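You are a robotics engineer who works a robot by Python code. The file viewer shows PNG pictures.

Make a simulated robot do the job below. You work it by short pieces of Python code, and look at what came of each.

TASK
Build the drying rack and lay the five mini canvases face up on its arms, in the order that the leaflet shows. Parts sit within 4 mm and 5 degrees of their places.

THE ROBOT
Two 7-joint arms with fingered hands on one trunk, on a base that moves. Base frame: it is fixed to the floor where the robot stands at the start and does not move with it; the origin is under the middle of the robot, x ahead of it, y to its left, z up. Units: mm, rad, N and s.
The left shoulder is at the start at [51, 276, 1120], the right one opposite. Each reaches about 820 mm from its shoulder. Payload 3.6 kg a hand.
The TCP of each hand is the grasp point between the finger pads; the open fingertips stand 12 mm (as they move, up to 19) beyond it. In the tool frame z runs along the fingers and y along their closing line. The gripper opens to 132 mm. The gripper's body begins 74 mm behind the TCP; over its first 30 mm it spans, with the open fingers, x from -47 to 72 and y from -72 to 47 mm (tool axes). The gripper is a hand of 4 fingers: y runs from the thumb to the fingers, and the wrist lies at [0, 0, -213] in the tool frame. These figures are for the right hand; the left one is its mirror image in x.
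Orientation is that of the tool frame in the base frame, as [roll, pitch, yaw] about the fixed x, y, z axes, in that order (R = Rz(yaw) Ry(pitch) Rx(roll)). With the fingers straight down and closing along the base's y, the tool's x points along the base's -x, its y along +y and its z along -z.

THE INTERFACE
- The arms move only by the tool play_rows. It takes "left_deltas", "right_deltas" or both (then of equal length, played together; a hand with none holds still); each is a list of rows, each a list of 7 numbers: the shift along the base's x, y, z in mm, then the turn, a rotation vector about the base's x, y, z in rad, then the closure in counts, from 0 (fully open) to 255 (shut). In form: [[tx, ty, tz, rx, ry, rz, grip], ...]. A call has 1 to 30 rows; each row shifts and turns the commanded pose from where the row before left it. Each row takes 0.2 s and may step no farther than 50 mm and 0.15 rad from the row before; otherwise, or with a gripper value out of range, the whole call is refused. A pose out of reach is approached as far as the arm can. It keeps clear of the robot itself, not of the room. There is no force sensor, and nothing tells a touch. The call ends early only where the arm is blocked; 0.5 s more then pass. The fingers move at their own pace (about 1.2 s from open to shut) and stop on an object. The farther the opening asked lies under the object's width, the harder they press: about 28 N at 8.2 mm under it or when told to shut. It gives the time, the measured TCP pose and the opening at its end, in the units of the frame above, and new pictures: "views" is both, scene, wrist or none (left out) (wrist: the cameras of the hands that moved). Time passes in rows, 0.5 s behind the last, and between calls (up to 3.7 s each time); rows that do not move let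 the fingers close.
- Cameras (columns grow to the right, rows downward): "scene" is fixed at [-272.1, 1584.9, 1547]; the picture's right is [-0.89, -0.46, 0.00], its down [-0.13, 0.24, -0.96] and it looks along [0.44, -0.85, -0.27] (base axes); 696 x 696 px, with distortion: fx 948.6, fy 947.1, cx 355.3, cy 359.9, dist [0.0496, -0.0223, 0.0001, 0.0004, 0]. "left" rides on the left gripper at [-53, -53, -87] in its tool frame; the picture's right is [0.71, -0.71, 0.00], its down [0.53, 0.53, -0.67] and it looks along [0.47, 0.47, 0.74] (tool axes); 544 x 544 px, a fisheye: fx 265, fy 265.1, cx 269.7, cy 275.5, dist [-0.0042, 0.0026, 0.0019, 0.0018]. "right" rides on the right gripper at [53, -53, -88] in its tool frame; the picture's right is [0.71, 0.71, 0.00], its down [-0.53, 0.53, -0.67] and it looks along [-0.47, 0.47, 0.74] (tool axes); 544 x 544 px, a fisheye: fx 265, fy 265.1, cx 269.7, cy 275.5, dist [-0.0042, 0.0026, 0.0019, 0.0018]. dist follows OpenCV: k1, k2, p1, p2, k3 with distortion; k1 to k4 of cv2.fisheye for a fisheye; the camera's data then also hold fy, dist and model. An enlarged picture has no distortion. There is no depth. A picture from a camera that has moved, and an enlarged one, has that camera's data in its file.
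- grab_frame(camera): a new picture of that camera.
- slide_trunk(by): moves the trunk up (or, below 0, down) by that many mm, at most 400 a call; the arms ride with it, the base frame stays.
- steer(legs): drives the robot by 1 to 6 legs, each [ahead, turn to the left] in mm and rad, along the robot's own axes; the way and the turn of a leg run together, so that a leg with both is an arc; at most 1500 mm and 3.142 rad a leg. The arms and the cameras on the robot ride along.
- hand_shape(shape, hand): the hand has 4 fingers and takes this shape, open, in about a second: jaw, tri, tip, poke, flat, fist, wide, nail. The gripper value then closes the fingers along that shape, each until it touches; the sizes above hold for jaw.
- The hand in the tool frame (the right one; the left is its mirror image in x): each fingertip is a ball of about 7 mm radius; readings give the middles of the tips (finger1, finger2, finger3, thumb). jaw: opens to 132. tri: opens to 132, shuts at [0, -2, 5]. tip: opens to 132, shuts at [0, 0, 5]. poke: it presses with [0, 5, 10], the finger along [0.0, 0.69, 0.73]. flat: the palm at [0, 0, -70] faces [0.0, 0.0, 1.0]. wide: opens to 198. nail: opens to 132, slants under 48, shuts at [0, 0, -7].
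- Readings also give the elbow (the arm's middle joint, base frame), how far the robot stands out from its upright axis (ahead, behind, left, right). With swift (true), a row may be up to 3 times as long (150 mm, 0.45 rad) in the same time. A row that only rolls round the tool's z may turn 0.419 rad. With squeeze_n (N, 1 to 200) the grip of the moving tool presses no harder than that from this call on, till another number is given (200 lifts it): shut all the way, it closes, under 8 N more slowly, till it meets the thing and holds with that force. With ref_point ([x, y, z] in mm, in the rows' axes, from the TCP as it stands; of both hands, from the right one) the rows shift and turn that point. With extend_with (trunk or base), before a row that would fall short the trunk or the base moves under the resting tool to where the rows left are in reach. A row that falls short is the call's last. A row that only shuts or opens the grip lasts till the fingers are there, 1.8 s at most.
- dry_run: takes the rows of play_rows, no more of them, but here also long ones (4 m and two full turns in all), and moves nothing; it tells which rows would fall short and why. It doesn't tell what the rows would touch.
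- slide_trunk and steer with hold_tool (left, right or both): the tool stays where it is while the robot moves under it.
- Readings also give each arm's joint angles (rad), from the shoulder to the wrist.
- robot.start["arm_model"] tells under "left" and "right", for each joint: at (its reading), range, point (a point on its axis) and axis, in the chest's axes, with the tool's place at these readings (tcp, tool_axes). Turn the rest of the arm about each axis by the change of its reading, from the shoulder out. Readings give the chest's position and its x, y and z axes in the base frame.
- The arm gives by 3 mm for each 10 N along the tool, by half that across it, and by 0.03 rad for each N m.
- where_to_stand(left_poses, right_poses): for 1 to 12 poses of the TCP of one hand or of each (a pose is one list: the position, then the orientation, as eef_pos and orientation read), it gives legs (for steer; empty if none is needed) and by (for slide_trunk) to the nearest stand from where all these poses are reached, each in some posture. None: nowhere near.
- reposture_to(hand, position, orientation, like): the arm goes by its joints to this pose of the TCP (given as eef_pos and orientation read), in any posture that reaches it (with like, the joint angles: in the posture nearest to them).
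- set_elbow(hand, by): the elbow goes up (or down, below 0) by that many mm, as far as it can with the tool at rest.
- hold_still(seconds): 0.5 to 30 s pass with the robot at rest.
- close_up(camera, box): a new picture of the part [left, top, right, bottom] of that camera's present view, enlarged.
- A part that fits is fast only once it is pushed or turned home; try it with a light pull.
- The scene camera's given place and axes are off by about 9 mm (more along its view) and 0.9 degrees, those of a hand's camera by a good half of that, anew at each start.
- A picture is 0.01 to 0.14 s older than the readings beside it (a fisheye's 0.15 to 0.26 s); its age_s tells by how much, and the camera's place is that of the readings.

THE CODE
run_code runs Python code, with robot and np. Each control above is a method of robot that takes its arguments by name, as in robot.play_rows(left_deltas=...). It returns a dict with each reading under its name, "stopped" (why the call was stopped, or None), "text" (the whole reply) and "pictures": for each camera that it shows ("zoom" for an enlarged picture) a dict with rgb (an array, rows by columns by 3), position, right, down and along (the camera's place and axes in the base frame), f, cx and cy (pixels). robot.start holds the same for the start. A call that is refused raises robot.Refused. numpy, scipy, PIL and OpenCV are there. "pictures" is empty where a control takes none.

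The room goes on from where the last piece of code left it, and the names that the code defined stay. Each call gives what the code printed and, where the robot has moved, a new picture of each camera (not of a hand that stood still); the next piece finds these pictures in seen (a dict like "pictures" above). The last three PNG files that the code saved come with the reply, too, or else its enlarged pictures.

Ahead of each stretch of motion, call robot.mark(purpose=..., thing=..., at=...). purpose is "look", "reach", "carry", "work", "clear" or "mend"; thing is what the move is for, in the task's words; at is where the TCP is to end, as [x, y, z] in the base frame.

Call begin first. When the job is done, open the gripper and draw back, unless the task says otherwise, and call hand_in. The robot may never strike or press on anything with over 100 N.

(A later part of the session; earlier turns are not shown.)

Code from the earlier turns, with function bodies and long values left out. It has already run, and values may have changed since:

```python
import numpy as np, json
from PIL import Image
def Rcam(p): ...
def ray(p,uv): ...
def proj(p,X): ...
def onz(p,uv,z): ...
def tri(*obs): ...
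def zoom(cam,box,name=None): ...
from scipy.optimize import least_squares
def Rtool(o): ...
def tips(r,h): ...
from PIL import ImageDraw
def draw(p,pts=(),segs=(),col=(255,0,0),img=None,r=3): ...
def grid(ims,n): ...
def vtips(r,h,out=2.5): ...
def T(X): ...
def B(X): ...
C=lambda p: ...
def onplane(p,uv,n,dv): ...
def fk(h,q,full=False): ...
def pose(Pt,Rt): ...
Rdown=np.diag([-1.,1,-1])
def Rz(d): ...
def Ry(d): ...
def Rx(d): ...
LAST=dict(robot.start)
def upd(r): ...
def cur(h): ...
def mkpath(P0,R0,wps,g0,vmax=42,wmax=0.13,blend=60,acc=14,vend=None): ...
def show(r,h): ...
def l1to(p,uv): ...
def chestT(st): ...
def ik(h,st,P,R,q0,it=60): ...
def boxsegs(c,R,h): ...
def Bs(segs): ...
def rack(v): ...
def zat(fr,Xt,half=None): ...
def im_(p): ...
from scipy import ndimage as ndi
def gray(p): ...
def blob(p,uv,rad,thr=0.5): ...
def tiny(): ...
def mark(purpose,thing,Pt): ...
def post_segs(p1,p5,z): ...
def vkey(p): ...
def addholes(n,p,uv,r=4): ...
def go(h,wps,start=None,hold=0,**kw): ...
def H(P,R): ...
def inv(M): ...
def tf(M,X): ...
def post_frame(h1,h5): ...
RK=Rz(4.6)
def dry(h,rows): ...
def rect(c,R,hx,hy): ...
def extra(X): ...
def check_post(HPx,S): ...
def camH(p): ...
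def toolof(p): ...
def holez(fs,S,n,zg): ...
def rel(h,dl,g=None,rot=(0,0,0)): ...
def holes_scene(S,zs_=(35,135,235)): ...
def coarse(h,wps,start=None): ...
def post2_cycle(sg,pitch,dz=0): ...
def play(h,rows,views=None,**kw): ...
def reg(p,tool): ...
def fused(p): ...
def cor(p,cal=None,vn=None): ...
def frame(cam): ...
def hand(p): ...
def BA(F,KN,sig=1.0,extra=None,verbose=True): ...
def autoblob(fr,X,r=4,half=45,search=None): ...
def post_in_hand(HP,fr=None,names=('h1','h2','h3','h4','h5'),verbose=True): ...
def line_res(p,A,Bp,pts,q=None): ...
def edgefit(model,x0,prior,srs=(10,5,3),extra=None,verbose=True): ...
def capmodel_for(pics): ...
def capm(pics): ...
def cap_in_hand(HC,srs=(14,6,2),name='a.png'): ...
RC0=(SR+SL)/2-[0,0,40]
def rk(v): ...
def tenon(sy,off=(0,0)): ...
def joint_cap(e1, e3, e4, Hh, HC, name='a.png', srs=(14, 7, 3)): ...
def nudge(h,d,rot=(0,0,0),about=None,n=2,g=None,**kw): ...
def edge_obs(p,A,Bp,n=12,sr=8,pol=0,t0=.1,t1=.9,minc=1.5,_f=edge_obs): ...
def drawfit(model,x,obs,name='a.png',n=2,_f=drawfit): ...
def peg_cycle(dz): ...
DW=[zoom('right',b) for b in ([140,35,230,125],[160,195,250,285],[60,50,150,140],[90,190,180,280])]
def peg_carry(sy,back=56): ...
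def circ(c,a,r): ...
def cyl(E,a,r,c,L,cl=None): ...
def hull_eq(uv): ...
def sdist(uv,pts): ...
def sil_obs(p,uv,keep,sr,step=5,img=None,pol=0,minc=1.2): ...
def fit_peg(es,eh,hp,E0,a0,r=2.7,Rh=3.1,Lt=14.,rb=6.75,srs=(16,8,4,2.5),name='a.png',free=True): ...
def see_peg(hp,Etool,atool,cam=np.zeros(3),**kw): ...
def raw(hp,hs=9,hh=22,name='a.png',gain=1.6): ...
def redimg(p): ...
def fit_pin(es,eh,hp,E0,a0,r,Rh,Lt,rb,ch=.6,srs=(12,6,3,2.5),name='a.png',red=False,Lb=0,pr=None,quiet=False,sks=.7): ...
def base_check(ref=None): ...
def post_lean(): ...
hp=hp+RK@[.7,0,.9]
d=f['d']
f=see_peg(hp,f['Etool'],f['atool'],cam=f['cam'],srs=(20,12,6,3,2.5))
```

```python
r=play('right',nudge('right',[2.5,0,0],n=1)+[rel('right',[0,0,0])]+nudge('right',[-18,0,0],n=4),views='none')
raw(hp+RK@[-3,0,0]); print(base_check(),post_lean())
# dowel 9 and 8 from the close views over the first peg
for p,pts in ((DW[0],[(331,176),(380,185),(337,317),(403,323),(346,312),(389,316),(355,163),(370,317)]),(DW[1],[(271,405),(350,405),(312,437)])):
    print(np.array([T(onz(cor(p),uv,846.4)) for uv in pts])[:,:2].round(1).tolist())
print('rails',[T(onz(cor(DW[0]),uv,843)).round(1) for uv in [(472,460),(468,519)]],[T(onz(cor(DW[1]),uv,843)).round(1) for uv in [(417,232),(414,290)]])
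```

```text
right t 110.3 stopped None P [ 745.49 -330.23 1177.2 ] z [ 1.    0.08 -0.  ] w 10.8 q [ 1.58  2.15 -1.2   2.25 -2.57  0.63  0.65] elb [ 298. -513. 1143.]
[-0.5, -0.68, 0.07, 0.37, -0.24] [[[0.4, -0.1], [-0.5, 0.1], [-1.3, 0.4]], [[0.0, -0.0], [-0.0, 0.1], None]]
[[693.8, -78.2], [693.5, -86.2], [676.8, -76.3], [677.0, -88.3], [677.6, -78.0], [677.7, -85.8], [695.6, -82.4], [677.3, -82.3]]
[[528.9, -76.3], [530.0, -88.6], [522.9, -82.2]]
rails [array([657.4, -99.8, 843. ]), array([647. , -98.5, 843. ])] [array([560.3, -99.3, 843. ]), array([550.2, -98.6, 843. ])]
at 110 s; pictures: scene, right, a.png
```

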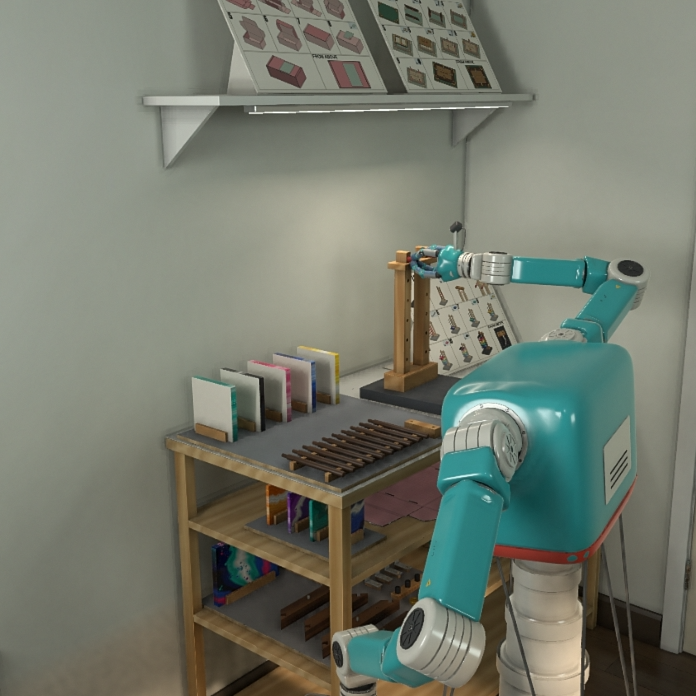

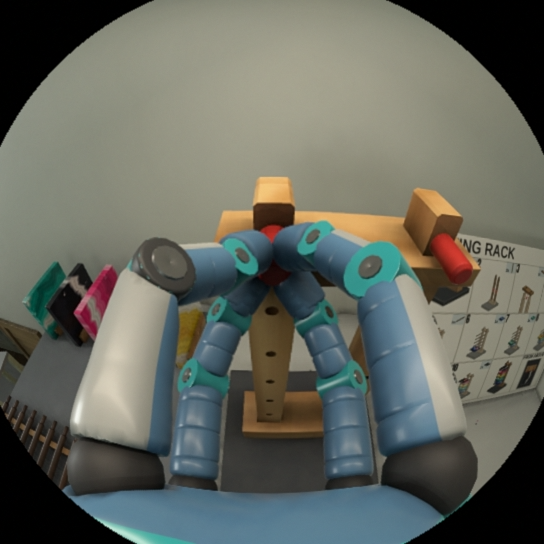

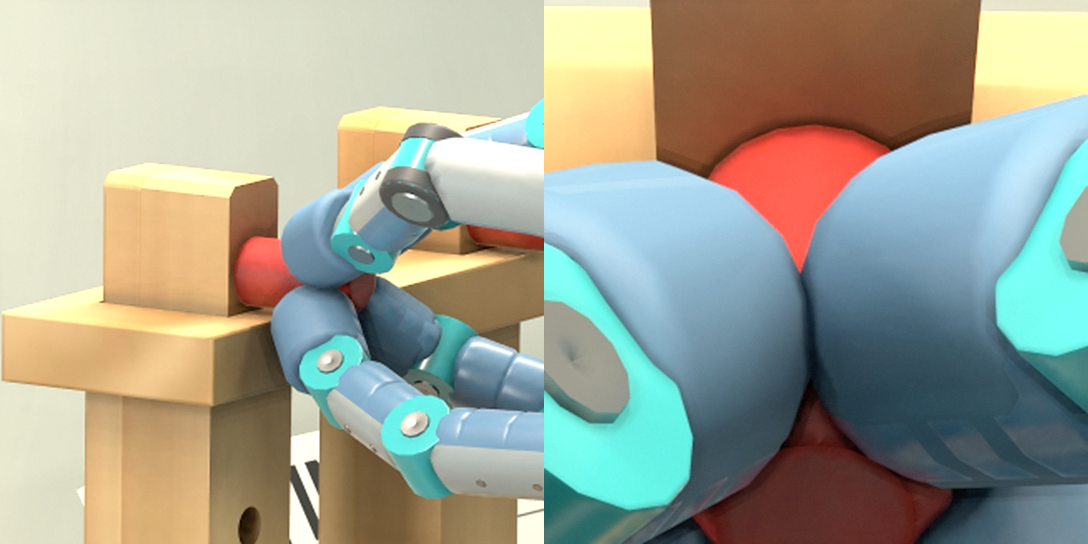

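```python
Rdp=Rz(45)@Rdown; Rdi=Rz(45+4.6)@Rdown
def dpos(k): return np.array([590.,-83.1+31.04*k,846.5])   # k=0: rightmost
def hole(i):
    lv,sy=i//2,(-1 if i%2==0 else 1)
    return rk([-15+(0.8 if sy>0 else 0),45*sy,75+50*lv+.2])
def dcycle(i,dz=0):
    up=np.array([0,0,dz]); g=dpos(i)+[0,0,5.5]; hp=hole(i)+[0,0,5.5]
    return [(g+[0,0,50]+up,Rdp),(g+up,Rdp),(np.array([600,g[1],max(hp[2]+20,920)])+up,Rdp),(hp+RK@[-135,0,0]+up,Rdi),(hp+RK@[-80,0,0]+up,Rdi),(hp+RK@[-100,0,45]+up,Rdi)]
P0,R0=cur('right')
pre=[(P0+RK@[-55,0,0],R0),(np.array([610,-220,1080.]),RK@Ry(-40)@Rz(100)@Rdown)]
for ii,dz in (((0,1,2,3),0),((4,5,6,7),0),((8,9),0),((6,7,8,9),-120),((0,1,4,5),-120)):
    w=pre[:]
    for i in ii: w+=dcycle(i,dz)
    print(ii,dz,end=' ')
    try: dry('right',coarse('right',w))
    except robot.Refused as e:
        w=pre+dcycle(ii[0],dz)+dcycle(ii[-1],dz); dry('right',coarse('right',w))
tiny()
```

```text
(0, 1, 2, 3) 0 14 rows; every row is in reach
(4, 5, 6, 7) 0 14 rows; every row is in reach
(8, 9) 0 14 rows; right hand would fall short: row 11 (row 11: the arm would meet the robot's body; short by 30.0 mm and 0.0 rad; another posture of the arm reaches the last pose; with extend_with the robot looks for a place from which the rows are in reach)
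(6, 7, 8, 9) -120 14 rows; every row is in reach
(0, 1, 4, 5) -120 14 rows; every row is in reach
at 110 s; pictures: scene, a.png
```

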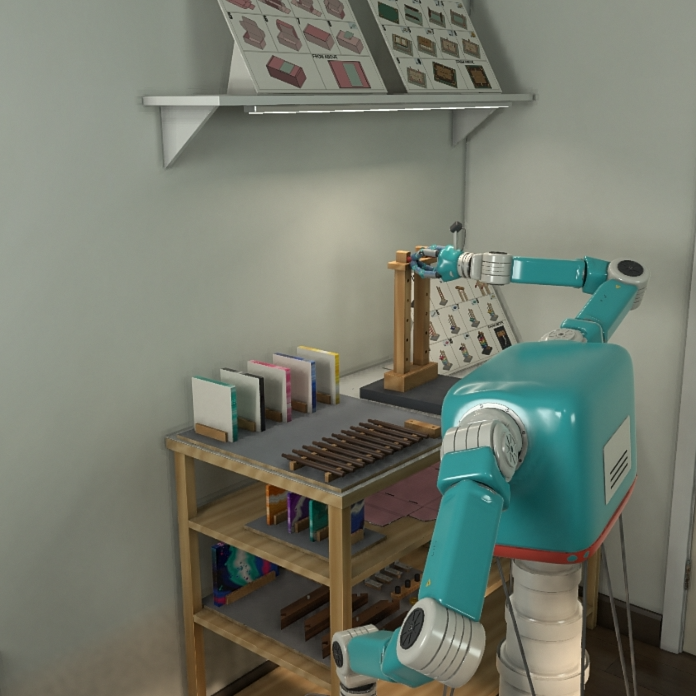

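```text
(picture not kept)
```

```python
mark('clear','second red peg',cur('right')[0]+RK@[-50,0,0])
r=play('right',[rel('right',RK@[1,0,0],g=204)])
P0,R0=cur('right'); G=dpos(0)+[0,0,5.5]
wps=[(P0+RK@[-55,0,0],R0,204),(np.array([610,-200,1080.]),RK@Ry(-40)@Rz(100)@Rdown),(G+[0,0,65],Rdp),(G+[0,0,30],Rdp)]
rows,tj=mkpath(P0,R0,wps,204,blend=[20,60,15],acc=12)
if dry('right',rows):
    mark('reach','first arm',G)
    r=play('right',rows)
    fr=frame('right'); fs=frame('scene')
    h1_=zoom('right',[60,150,260,350]); h2_=zoom('right',[280,150,480,350]); e=zat(fs,G+[20,0,10],45)
    def dsegs(k,dy=0,dz=0): 
        c=dpos(k)+[0,dy,dz]; return [(B([529,c[1],c[2]]),B([697.3,c[1],c[2]]))]
    sg=sum([dsegs(k) for k in range(4)],[])
    grid([draw(cor(h1_),segs=sg),draw(cor(h2_),segs=sg),draw(cor(e),segs=sg).resize((544,544))],3).save('a.png')
```

```text
right t 111.0 stopped None P [ 747.67 -330.36 1178.2 ] z [ 1.    0.08 -0.  ] w 17.6 q [ 1.58  2.15 -1.2   2.25 -2.56  0.63  0.65] elb [ 298. -513. 1143.]
23 rows; every row is in reach
right t 116.3 stopped None P [585.8 -82.5 882.9] z [ 0.01  0.01 -1.  ] w 26.3 q [ 1.48  1.13 -1.09  2.16 -1.42  1.63  2.37] elb [ 559. -370. 1071.]
at 116 s; pictures: scene, right, a.png
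```

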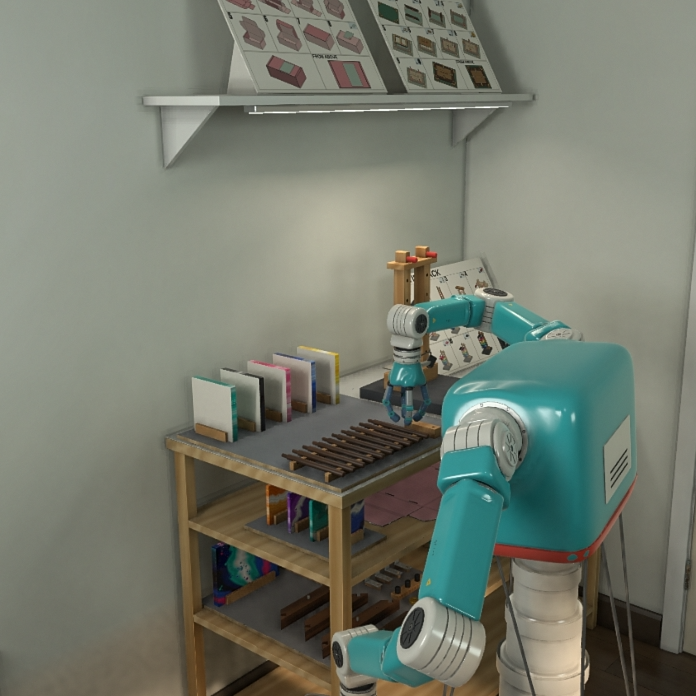

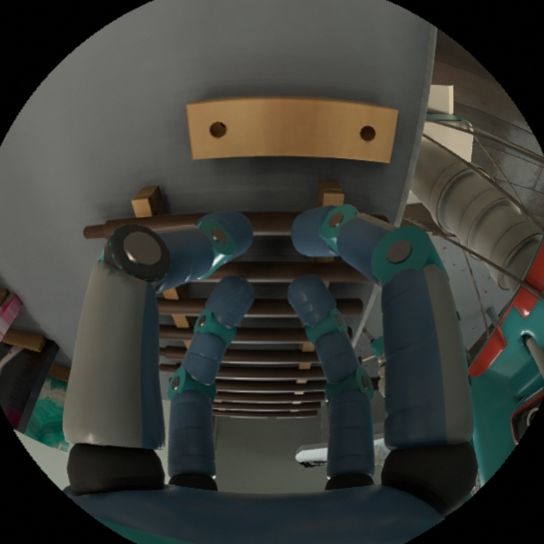

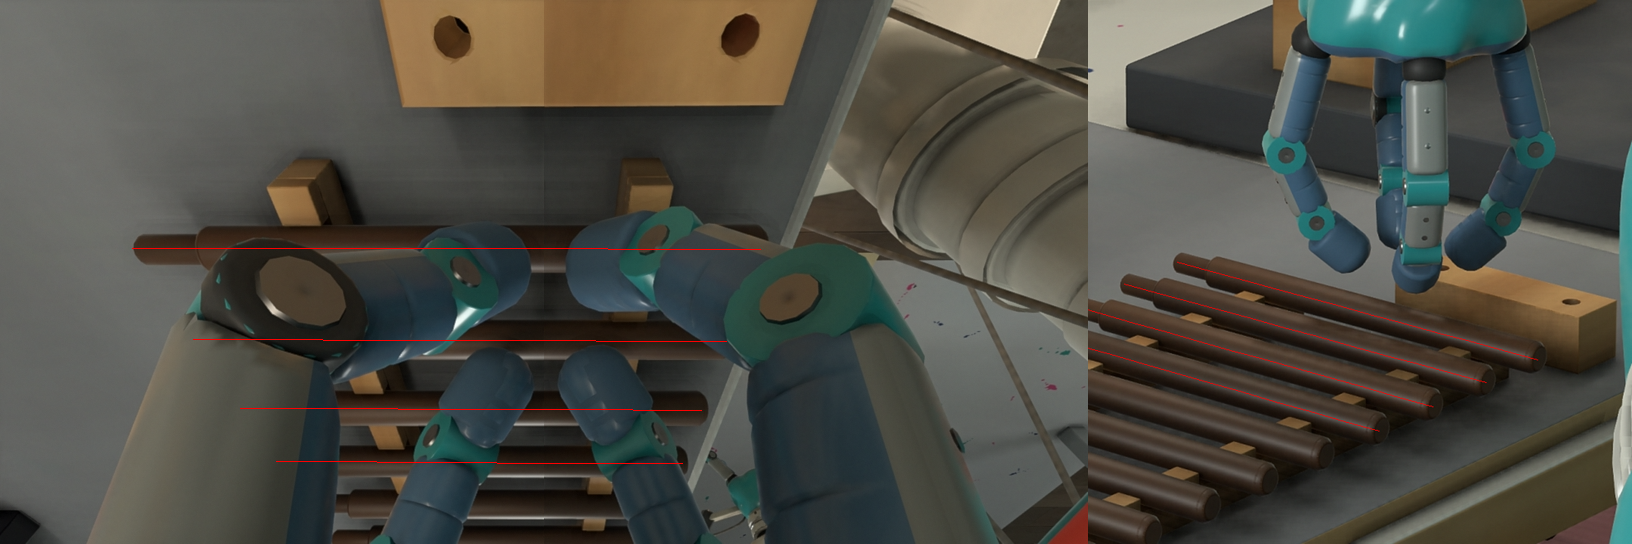

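```python
def row_offset(fr,k):
    """fit y and z of the arms k.. as the hand camera sees them between its fingers"""
    p=zoom('right',[227,185,317,275]); p2=zoom('right',[227,270,317,360]); q=cor(p); cam=T(q['position'])
    def m(x):
        out=[]
        for j in range(k,min(k+4,10)):
            c=dpos(j)+[0,x[0],x[1]]; v=(c-cam)*[0,1,1]; D=np.linalg.norm(v); v/=D; n=np.array([0,-v[2],v[1]]); sn=6/D; cs=np.sqrt(1-sn*sn)
            for sg in(1,-1):
                e=c+6*(sg*n*cs-v*sn); xm=cam[0]
                uv=proj(q,B([xm,e[1],e[2]]))[0]; pp=p if 8<uv[1]<536 else p2
                out.append((pp,np.array([xm-4,e[1],e[2]]),np.array([xm+4,e[1],e[2]]),dict(n=5,minc=.5)))
        return out
    x,obs=edgefit(m,[0,0],[2,1],srs=(12,6,3),verbose=True); return x
x=row_offset(fr,0); print(x)
Hh=hand(fr); G=dpos(0)+[0,x[0],5.5+x[1]]
rows,tj=mkpath(Hh[:3,3],Hh[:3,:3],[(G+[0,0,18],Rdp),(G,Rdp)],204,vmax=10,acc=6,vend=5,blend=4)
if np.abs(x).max()<2:
    r=play('right',rows+[rel('right',[0,0,0],g=255)]); print(LAST['right_fingertips'])
    fr=frame('right'); fs=frame('scene'); e=zat(fs,G+[20,0,10],45); e2=zoom('right',[20,200,180,360])
    grid([im_(e).resize((544,544)),im_(e2)],2).save('a.png')
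```

```text
edges [(5, 1.5), (5, -0.5), (5, 0.6), (5, -0.9), (5, 0.6), (5, -0.5), (5, 0.2), (5, -0.9)]
[ 1.03 -1.64]
right t 118.4 stopped None P [591.73 -81.48 850.4 ] z [-0. -0. -1.] w 17.1 q [ 1.42  1.11 -1.13  2.15 -1.49  1.59  2.36] elb [ 562. -372. 1054.]
[[11.5, 0.2, 3.3], [0.2, 10.2, 2.9], [-11.9, -0.4, 3.9], [1.0, -12.0, 3.3]]
at 118 s; pictures: scene, right, a.png
```

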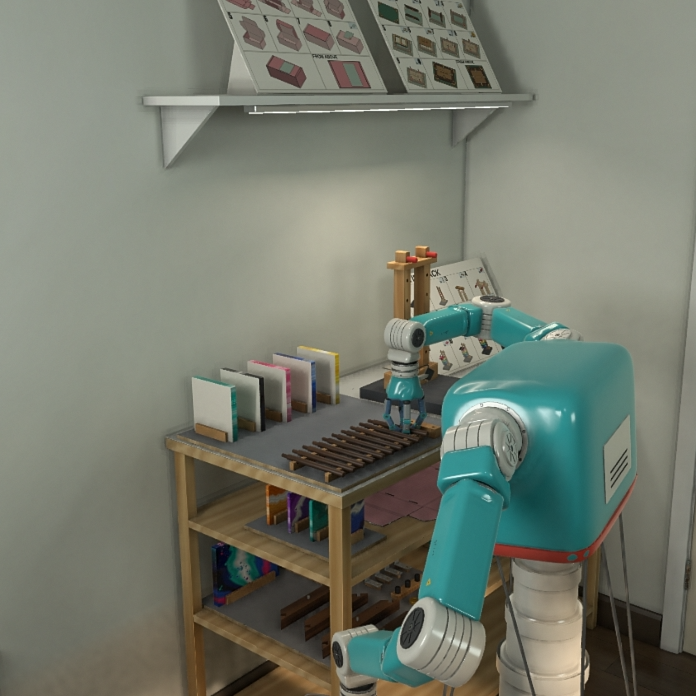

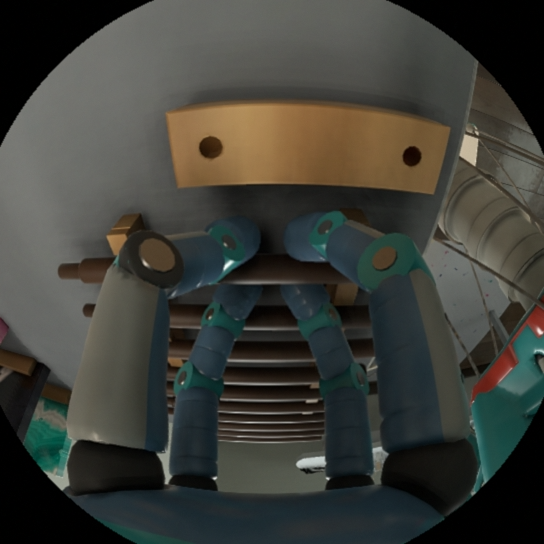

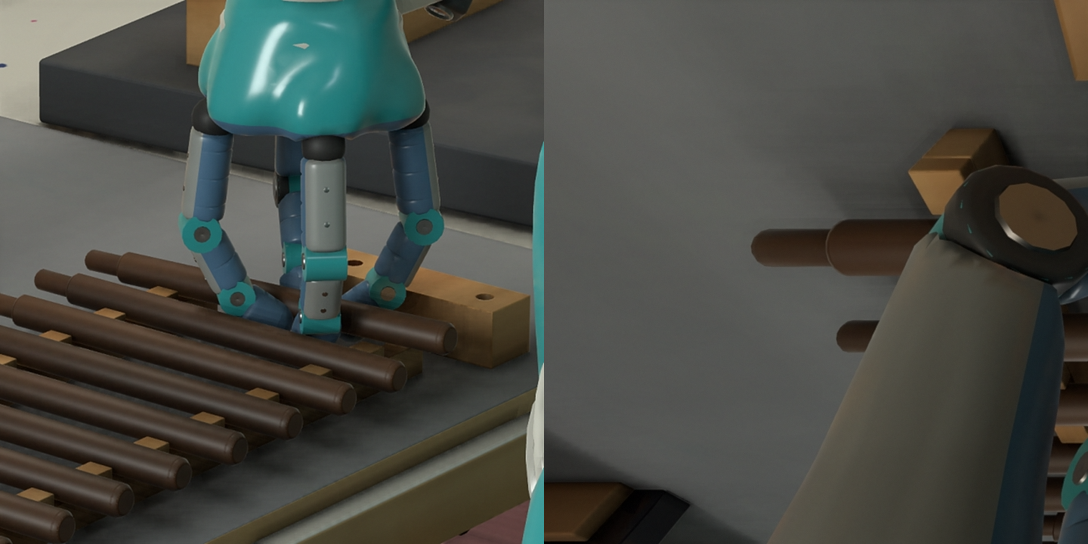

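```python
def bright(p,gain=1.8): return Image.fromarray((255*np.clip(p['rgb']/255*gain,0,1)**.8).astype(np.uint8))
e=zat(fs,cur('right')[0]+[0,0,0],20); e2=zoom('right',[205,195,335,325])
tp=B(tf(hand(fr),LAST['right_fingertips']))
grid([draw(cor(e),tp,img=bright(e),r=6),draw(cor(e2),tp,img=bright(e2),r=6)],2).save('a.png')
```

```text
at 118 s; pictures: a.png
```

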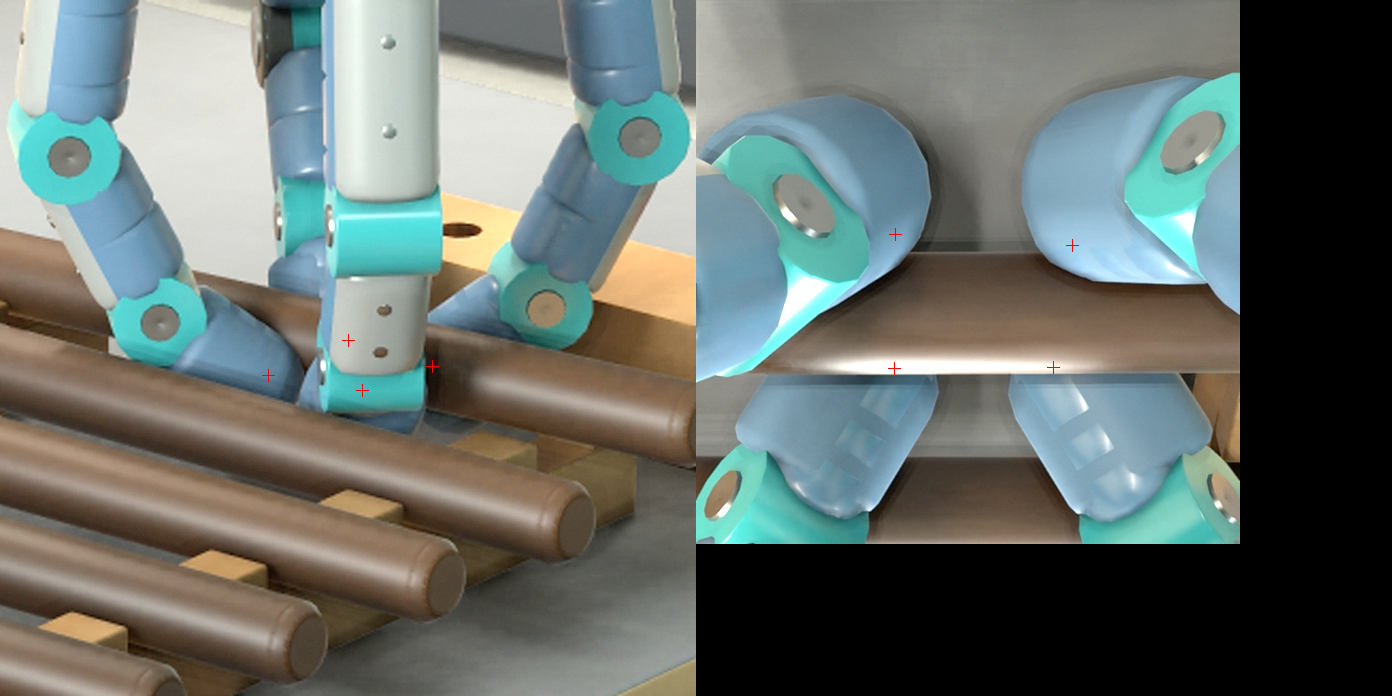

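```python
mark('mend','first arm: grip it higher',cur('right')[0]+[0,0,4])
r=play('right',[rel('right',[0,0,0],g=206),rel('right',[0,0,4],g=206),rel('right',[0,0,0],g=206),rel('right',[0,0,0],g=255)]); print(LAST['right_fingertips'])
fr=frame('right'); fs=frame('scene')
e=zat(fs,G+[20,0,10],45); e2=zoom('right',[205,195,335,325])
sg=sum([dsegs(k) for k in range(2)],[])
grid([draw(cor(e),segs=sg,img=bright(e)),bright(e2)],2).save('a.png')
```

```text
right t 120.4 stopped None P [592.39 -82.15 854.  ] z [ 0. -0. -1.] w 18.6 q [ 1.43  1.11 -1.12  2.15 -1.48  1.6   2.35] elb [ 560. -370. 1059.]
[[12.7, 1.0, 3.4], [-0.4, 12.9, 3.3], [-13.1, 0.1, 3.8], [0.1, -11.7, 2.9]]
at 120 s; pictures: scene, right, a.png
```

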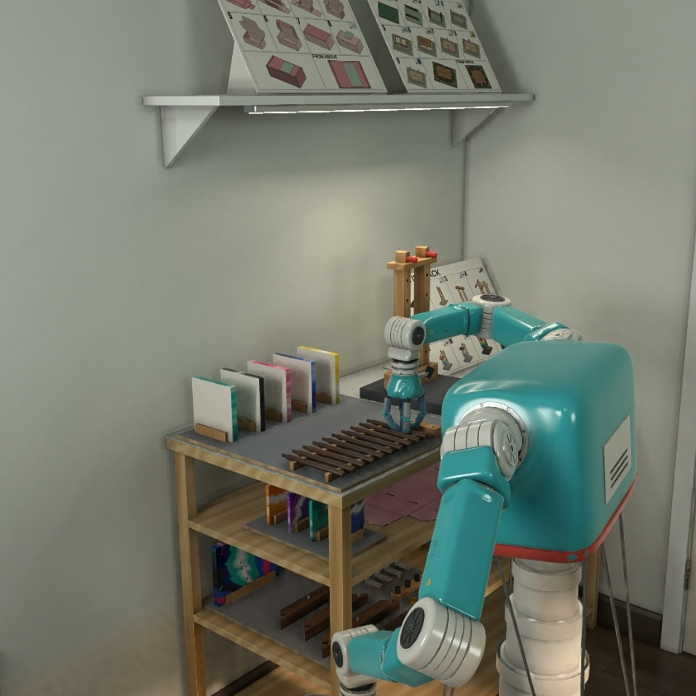

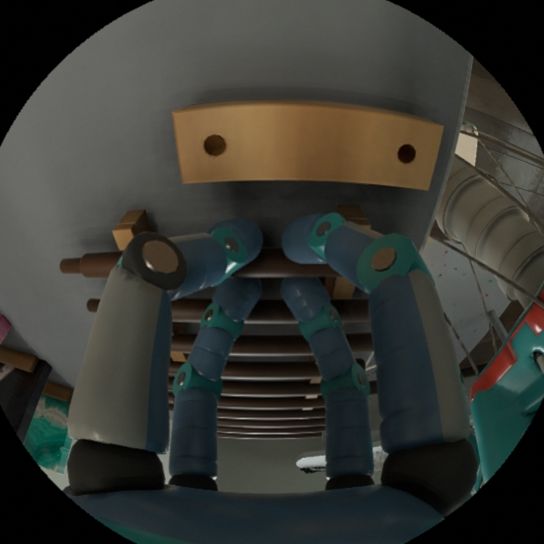

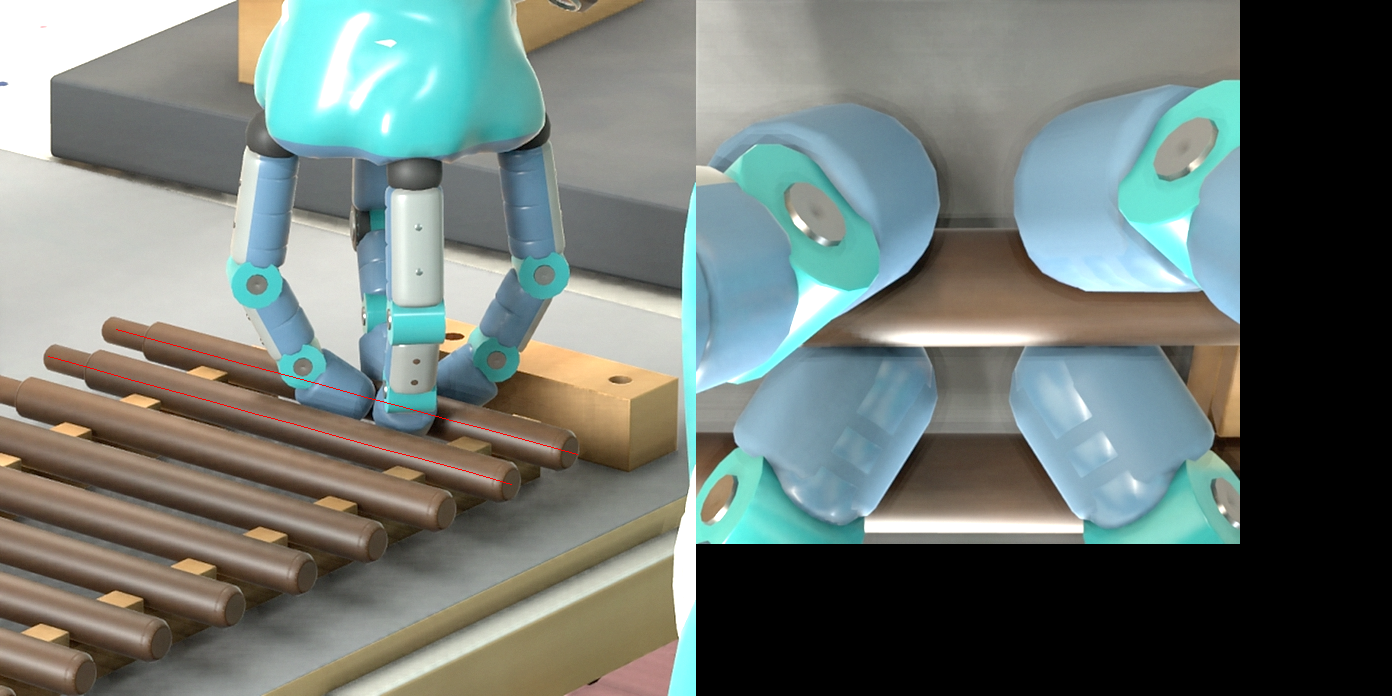

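```python
FW=Rdp.T@np.array([1.,0,0])     # the rod's direction in the tool frame
def dowel_carry(i,Etool,stand=11):
    hp=hole(i); P0,R0=cur('right'); tcp=hp-RK@[stand,0,0]-Rdi@Etool
    zc=tcp[2]; side=RK@[0,1,0]
    far=tcp+RK@[-32,0,0]
    left=rk([0,105,0]); mid=far+side*((left-far)@side); mid[2]=zc+2
    wps=[(P0+[0,0,45],R0,255)]
    if (P0-mid)@side>60: wps.append((mid,Rdi))
    wps+=[(far+side*12,Rdi),(tcp,Rdi)]
    bl=[22,50,20] if len(wps)==4 else [22,20]
    return mkpath(P0,R0,wps,255,blend=bl,acc=10,vend=7,vmax=40)
def see_dowel(i,Etool,atool,cam=np.zeros(3),hp=None,**kw):
    hp=hole(i) if hp is None else hp
    fs=frame('scene'); fr=frame('right'); Hh=hand(fr)
    E0=tf(Hh,Etool); e1=zat(fs,E0+RK@[-18,0,0],26); e2=zat(fr,E0+RK@[-10,0,0],32)
    e2['M']=H(B(RK@cam),np.eye(3))@fused(e2); E0=E0+RK@cam; Hh=H(RK@cam,np.eye(3))@Hh
    kw.setdefault('srs',(22,14,8,4,2.5))
    f=fit_pin(e1,e2,hp,E0,Hh[:3,:3]@atool,3.9,4.1,18,6.,Lb=kw.pop('Lb',35),pr=[3,3,3,.02,.02,1.5,1.5,1.5,.7,.7,.4,.05,.05],**kw)
    f['cam']=cam+f['x'][5:8]; f['Etool']=tf(inv(Hh),f['Eh']); f['atool']=Hh[:3,:3].T@f['a']; f['e']=(e1,e2); print('  cam',f['cam'],'tip in hand',Rdp@f['Etool']); return f
ET=Rdp.T@np.array([108.,0,-7])
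rows,tj=dowel_carry(0,ET)
print(np.array([RK.T@(p-RC0) for p,R in tj]).round().tolist())
if dry('right',rows):
    mark('carry','first arm',hole(0)+RK@[-90,0,7])
    r=play('right',rows)
    f=see_dowel(0,ET,FW,srs=(30,22,14,8,4,2.5))
    grid([bright(p) for p in f['e']],2).save('b.png')
```

```text
[[-177.0, 305.0, 11.0], [-177.0, 305.0, 28.0], [-176.0, 297.0, 48.0], [-175.0, 263.0, 56.0], [-173.0, 224.0, 63.0], [-170.0, 185.0, 70.0], [-168.0, 146.0, 77.0], [-167.0, 106.0, 82.0], [-166.0, 67.0, 84.0], [-166.0, 27.0, 83.0], [-166.0, -6.0, 83.0], [-163.0, -29.0, 82.0], [-150.0, -39.0, 82.0], [-139.0, -43.0, 82.0], [-134.0, -45.0, 82.0]]
15 rows; every row is in reach
right t 123.9 stopped None P [ 663.5  -427.35  933.1 ] z [ 0.   -0.01 -1.  ] w 18.2 q [ 1.17  1.88 -1.    1.68 -1.27  1.6   1.07] elb [ 384. -507. 1131.]
tip-hole [-12.43   1.45  -0.88] axis deg [ 0.2  -0.57] cam [-1.4 -1.1 -0. ] hole [-0.1 -0.1 -0.2] r [3.98 4.12] [[(42, 1.1), (35, 0.4), (55, 1.0)], [(86, 0.4), (101, 0.1), (53, 0.5)]]
  cam [-1.39 -1.1  -0.03] tip in hand [106.95   1.6   -8.83]
at 124 s; pictures: scene, right, a.png, b.png
```

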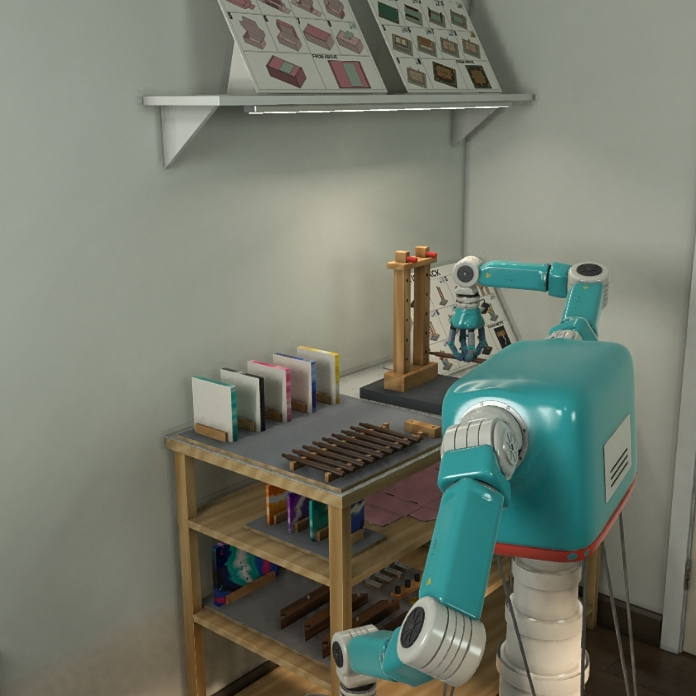

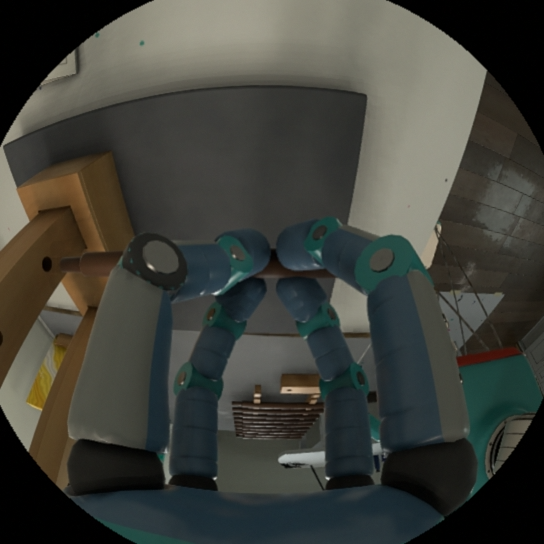

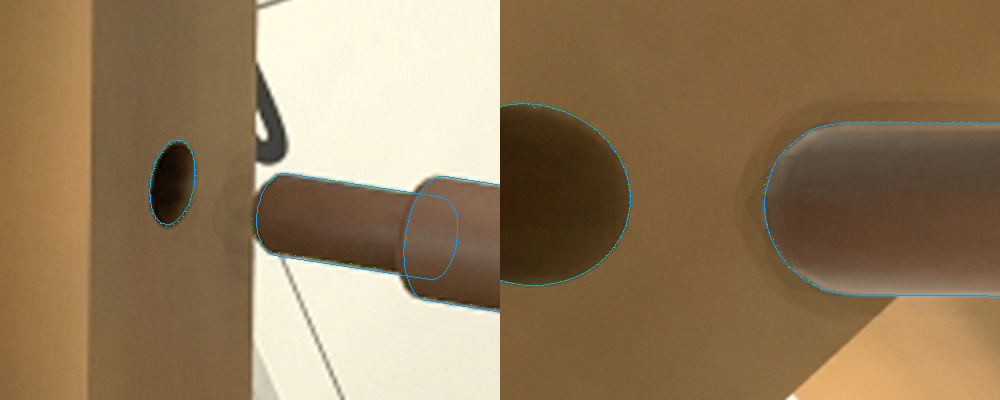

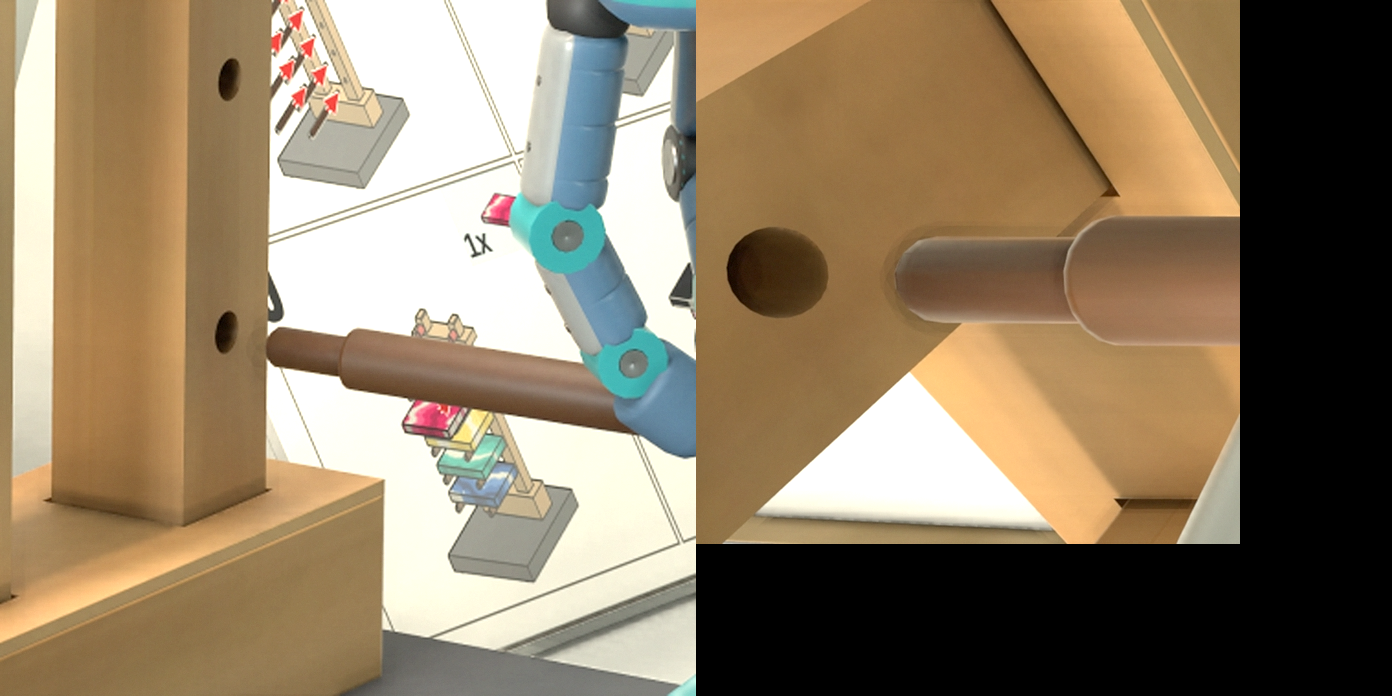

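```python
d=f['d']
r=play('right',nudge('right',[-4-d[0],-d[1],-d[2]],n=2),views='none')
f=see_dowel(0,f['Etool'],f['atool'],cam=f['cam'],srs=(18,12,6,3,2.5)); print(LAST['right_fingertips'])
```

```text
right t 124.8 stopped None P [ 670.67 -428.72  932.6 ] z [ 0.   -0.01 -1.  ] w 18.2 q [ 1.17  1.85 -1.    1.64 -1.28  1.62  1.06] elb [ 390. -502. 1126.]
tip-hole [-4.39 -0.75 -0.38] axis deg [ 0.28 -0.69] cam [ 1.5 -0.1  0.4] hole [-0.1  0.  -0.1] r [4.01 4.12] [[(38, 1.3), (28, 0.6), (54, 0.8)], [(85, 0.2), (65, 0.1), (63, 0.4)]]
  cam [ 0.09 -1.16  0.39] tip in hand [107.06   1.56  -9.3 ]
[[11.4, 0.2, 2.1], [-0.4, 12.9, 3.3], [-13.1, 0.1, 3.8], [-0.4, -9.8, 3.8]]
at 125 s; pictures: scene, right, a.png
```

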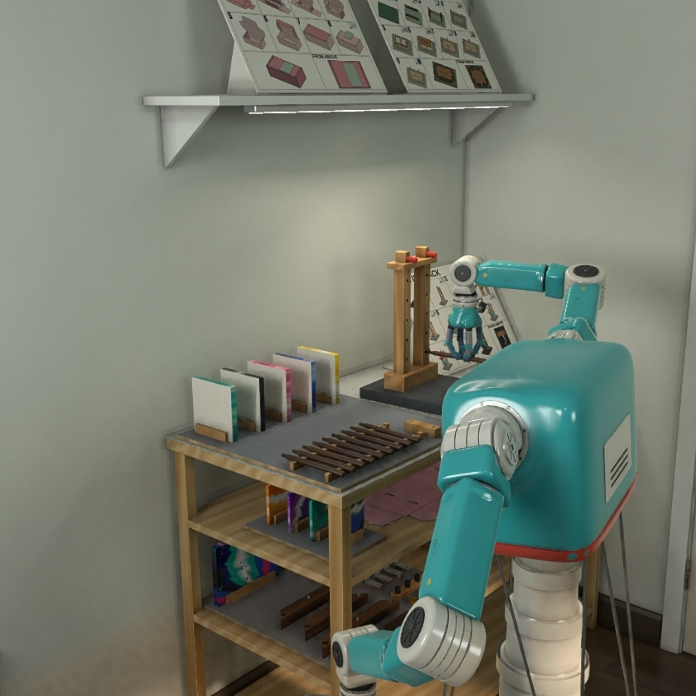

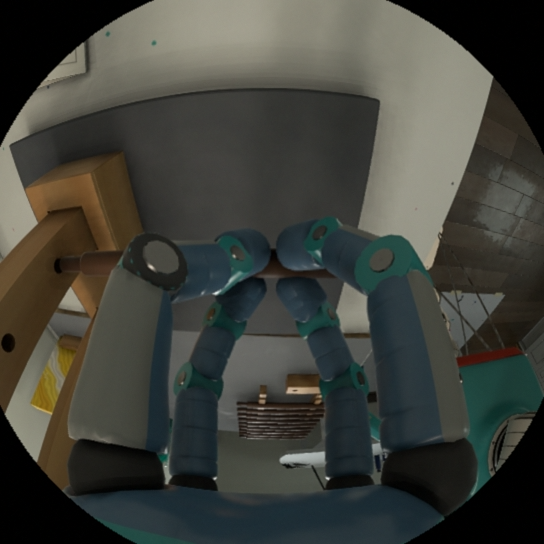

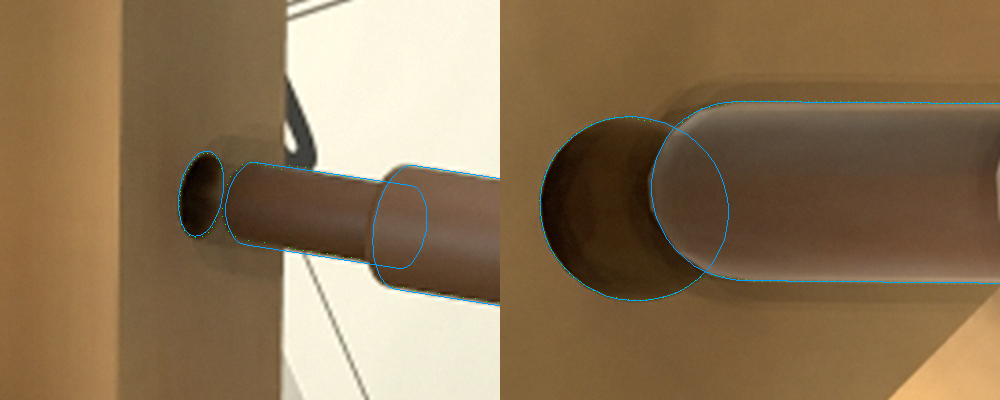

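```python
d=f['d']
r=play('right',nudge('right',[-2-d[0],-d[1],-d[2]],n=1),views='none')
f=see_dowel(0,f['Etool'],f['atool'],cam=f['cam'],srs=(14,8,5,3,2.5))
```

```text
right t 125.5 stopped None P [ 673.9 -428.   934.8] z [ 0.   -0.01 -1.  ] w 18.0 q [ 1.18  1.84 -1.    1.64 -1.29  1.62  1.06] elb [ 392. -500. 1126.]
tip-hole [-2.38 -0.43  0.29] axis deg [-0.19 -0.34] cam [-1.4 -0.2  0.2] hole [-0.1 -0.1 -0.3] r [4.03 4.13] [[(24, 0.6), (22, 0.1), (51, 0.8)], [(76, 0.1), (55, 0.3), (61, 0.3)]]
  cam [-1.34 -1.32  0.61] tip in hand [107.67   1.82  -9.86]
at 125 s; pictures: scene, a.png
```

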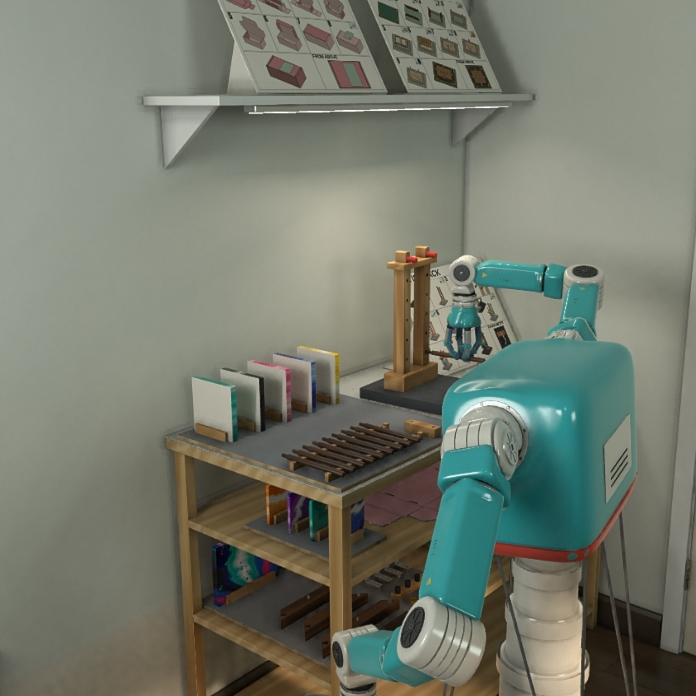

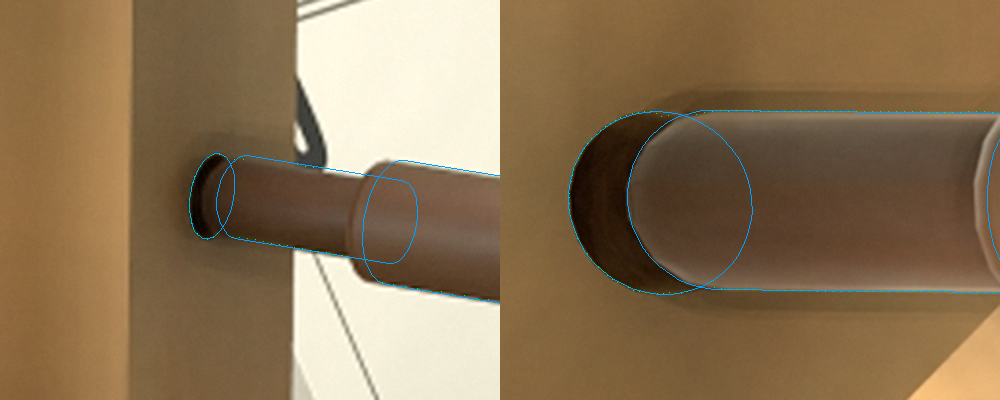

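```python
def rawd(i,dx=0,name='a.png'):
    hp=hole(i); fs=frame('scene'); fr=frame('right'); e1=zat(fs,hp+RK@[-15+dx,0,0],20); e2=zat(fr,hp+RK@[-10+dx,0,0],32)
    grid([bright(e1,1.5).resize((544,544)),bright(e2,1.5)],2).save(name); return e1,e2
mark('work','first arm into its hole',cur('right')[0]+RK@[22,0,0])
P_a=cur('right')[0]
r=play('right',nudge('right',[1,.2,-.05],n=1)+nudge('right',[8,0,0],n=3),views='none')
rawd(0); print(RK.T@(cur('right')[0]-P_a),LAST['right_fingertips'])
```

```text
right t 126.8 stopped None P [ 681.35 -427.87  934.9 ] z [-0. -0. -1.] w 18.0 q [ 1.19  1.8  -0.99  1.6  -1.3   1.64  1.06] elb [ 401. -498. 1120.]
[ 7.44 -0.47  0.1 ] [[11.4, 0.2, 2.1], [-0.4, 12.9, 3.3], [-13.1, 0.1, 3.8], [0.3, -10.6, 2.7]]
at 127 s; pictures: scene, right, a.png
```

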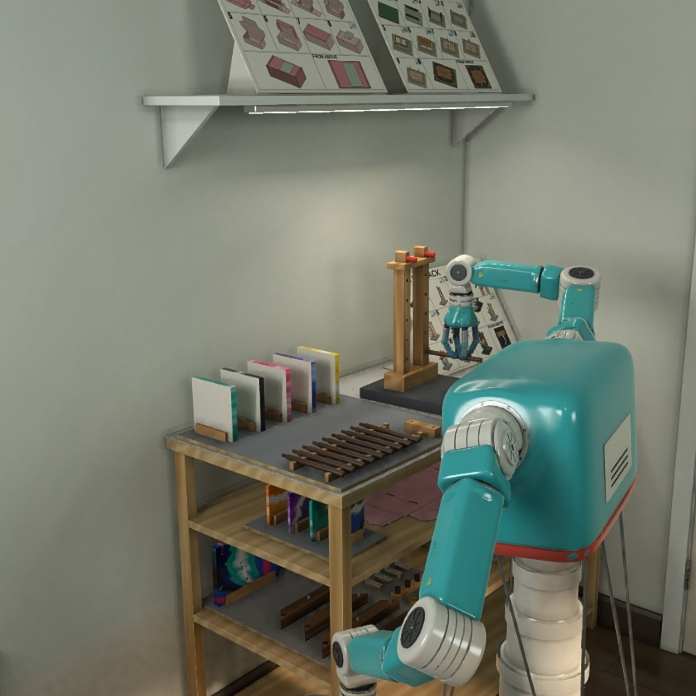

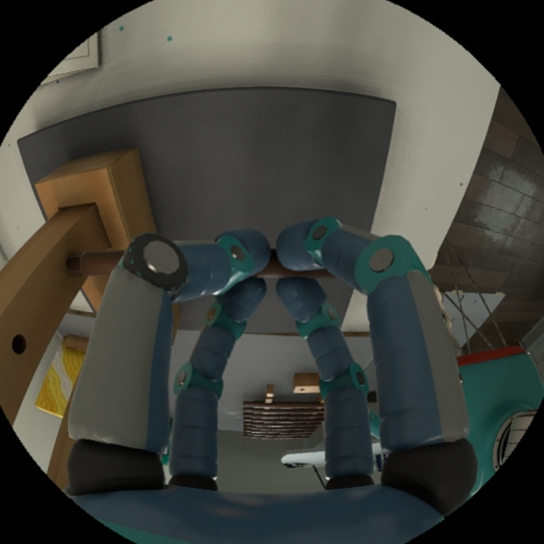

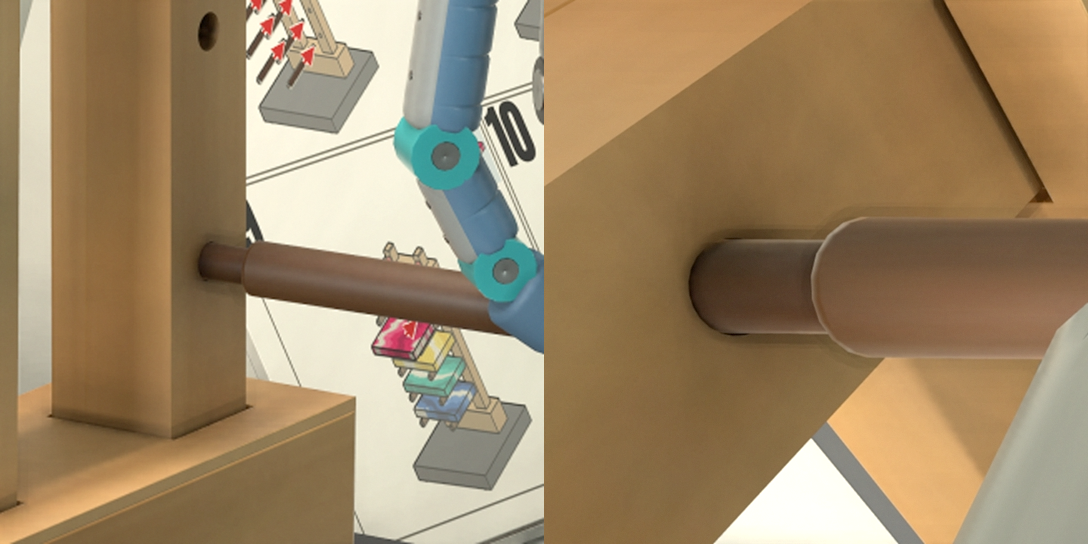

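```python
def gap(i,g0=2.,name='a.png',sc=.5):
    """gap between the rod's shoulder and the post's face, from the scene camera"""
    hp=hole(i); fs=frame('scene'); p=zat(fs,hp+RK@[-15,0,0],20); q=cor(p); ax=RK[:,0]
    off=[]
    for yy in (15,-15):
        for z0,z1 in ((10,24),(-24,-10)):
            A,Bp=hp+RK@[3,yy,z0],hp+RK@[3,yy,z1]; pts=edge_obs(p,A,Bp,sr=26,n=6,minc=.8)
            if len(pts): off.append((yy,np.median(line_res(p,A,Bp,pts))))
    sc_=np.linalg.norm(proj(q,B(hp+ax))[0]-proj(q,B(hp))[0])
    lean=[round(3-o/sc_,1) for yy,o in off]; L=np.median(lean)
    def uvs(g,dz): 
        S=hp+ax*(L-g)+[0,0,dz]; return proj(q,B(cyl(S,ax,6,sc,30)))
    best=None; lg=np.log(gray(p)+6)*40
    # the rod's height from its long sides
    dz=0
    for sr in (12,4):
        uv=uvs(g0,dz); back=proj(q,B(circ(hp+ax*(L-g0-30)+[0,0,dz],ax,6))); fr_=proj(q,B(circ(hp+ax*(L-g0)+[0,0,dz],ax,6)))
        ob=sil_obs(p,uv,lambda P,N:(sdist(back,P)>4)&(sdist(fr_,P)>10),sr,img=gray(p))
        dz=least_squares(lambda v:sdist(uvs(g0,v[0]),ob),[dz],loss='soft_l1').x[0]
    gs=np.arange(-1.5,16,.1); G=np.stack([ndi.gaussian_filter(lg[...,c],1,order=(0,1)) for c in range(3)],2); scs=[]
    for g in gs:
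        ring=proj(q,B(np.r_[circ(hp+ax*(L-g)+[0,0,dz],ax,6-sc),circ(hp+ax*(L-g-sc)+[0,0,dz],ax,6)])); V=hull_eq(ring)[1]; c=V.mean(0); V=V[(V[:,0]<c[0])&(np.abs(V[:,1]-c[1])<33)]
        scs.append(np.linalg.norm(np.mean([ndi.map_coordinates(G[...,k],[V[:,1],V[:,0]],order=1) for k in range(3)],axis=2) if False else [ndi.map_coordinates(G[...,k],[V[:,1],V[:,0]],order=1).mean() for k in range(3)]))
    scs=np.array(scs); pk=[(round(gs[j],1),round(scs[j],1)) for j in range(1,len(gs)-1) if scs[j]>scs[j-1] and scs[j]>=scs[j+1] and scs[j]>.35*scs.max()]
    print('lean',lean,'dz',round(dz,1),'gap peaks',pk)
    im=bright(p,1.5); c=proj(q,B(hp+ax*L))[0]; o_=c.astype(int)-[90,90]; im=im.crop((o_[0],o_[1],o_[0]+250,o_[1]+180)).resize((500,360),Image.BICUBIC); d=ImageDraw.Draw(im)
    V=hull_eq(uvs(0,dz))[1]
    for v in V: d.point(tuple((v-o_+.5)*2-.5),fill=(0,255,255))
    fr=frame('right'); e2=zat(fr,hp+RK@[L-4,0,0],30)
    if name: grid([im,bright(e2,1.5).crop((0,92,544,452))],2).save(name)
    return gs[scs.argmax()],L
g=gap(0,12,name='b.png')
r=play('right',nudge('right',[10,0,0],n=3)+nudge('right',[5.5,0,0],n=2),views='none')
print(RK.T@(cur('right')[0]-P_a),LAST['right_fingertips'])
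g=gap(0); print(base_check())
```

```text
lean [np.float64(1.1), np.float64(0.7), np.float64(1.0), np.float64(0.5)] dz 0.5 gap peaks [(np.float64(-0.2), np.float64(2.1)), (np.float64(0.8), np.float64(5.1)), (np.float64(11.6), np.float64(2.4)), (np.float64(12.3), np.float64(2.5))]
right t 128.3 stopped None P [ 693.71 -425.42  933.8 ] z [-0.01 -0.   -1.  ] w 17.9 q [ 1.2   1.75 -0.99  1.53 -1.33  1.68  1.04] elb [ 416. -496. 1114.]
[19.96  0.99 -1.  ] [[11.4, 0.2, 2.1], [-0.4, 12.9, 3.3], [-13.1, 0.1, 3.8], [0.3, -10.6, 2.7]]
lean [np.float64(1.5), np.float64(0.8), np.float64(1.3), np.float64(0.6)] dz 0.6 gap peaks [(np.float64(-0.2), np.float64(4.7)), (np.float64(0.6), np.float64(6.0))]
[-0.5, -0.68, 0.07, 0.38, -0.26]
at 128 s; pictures: scene, right, b.png, a.png
```

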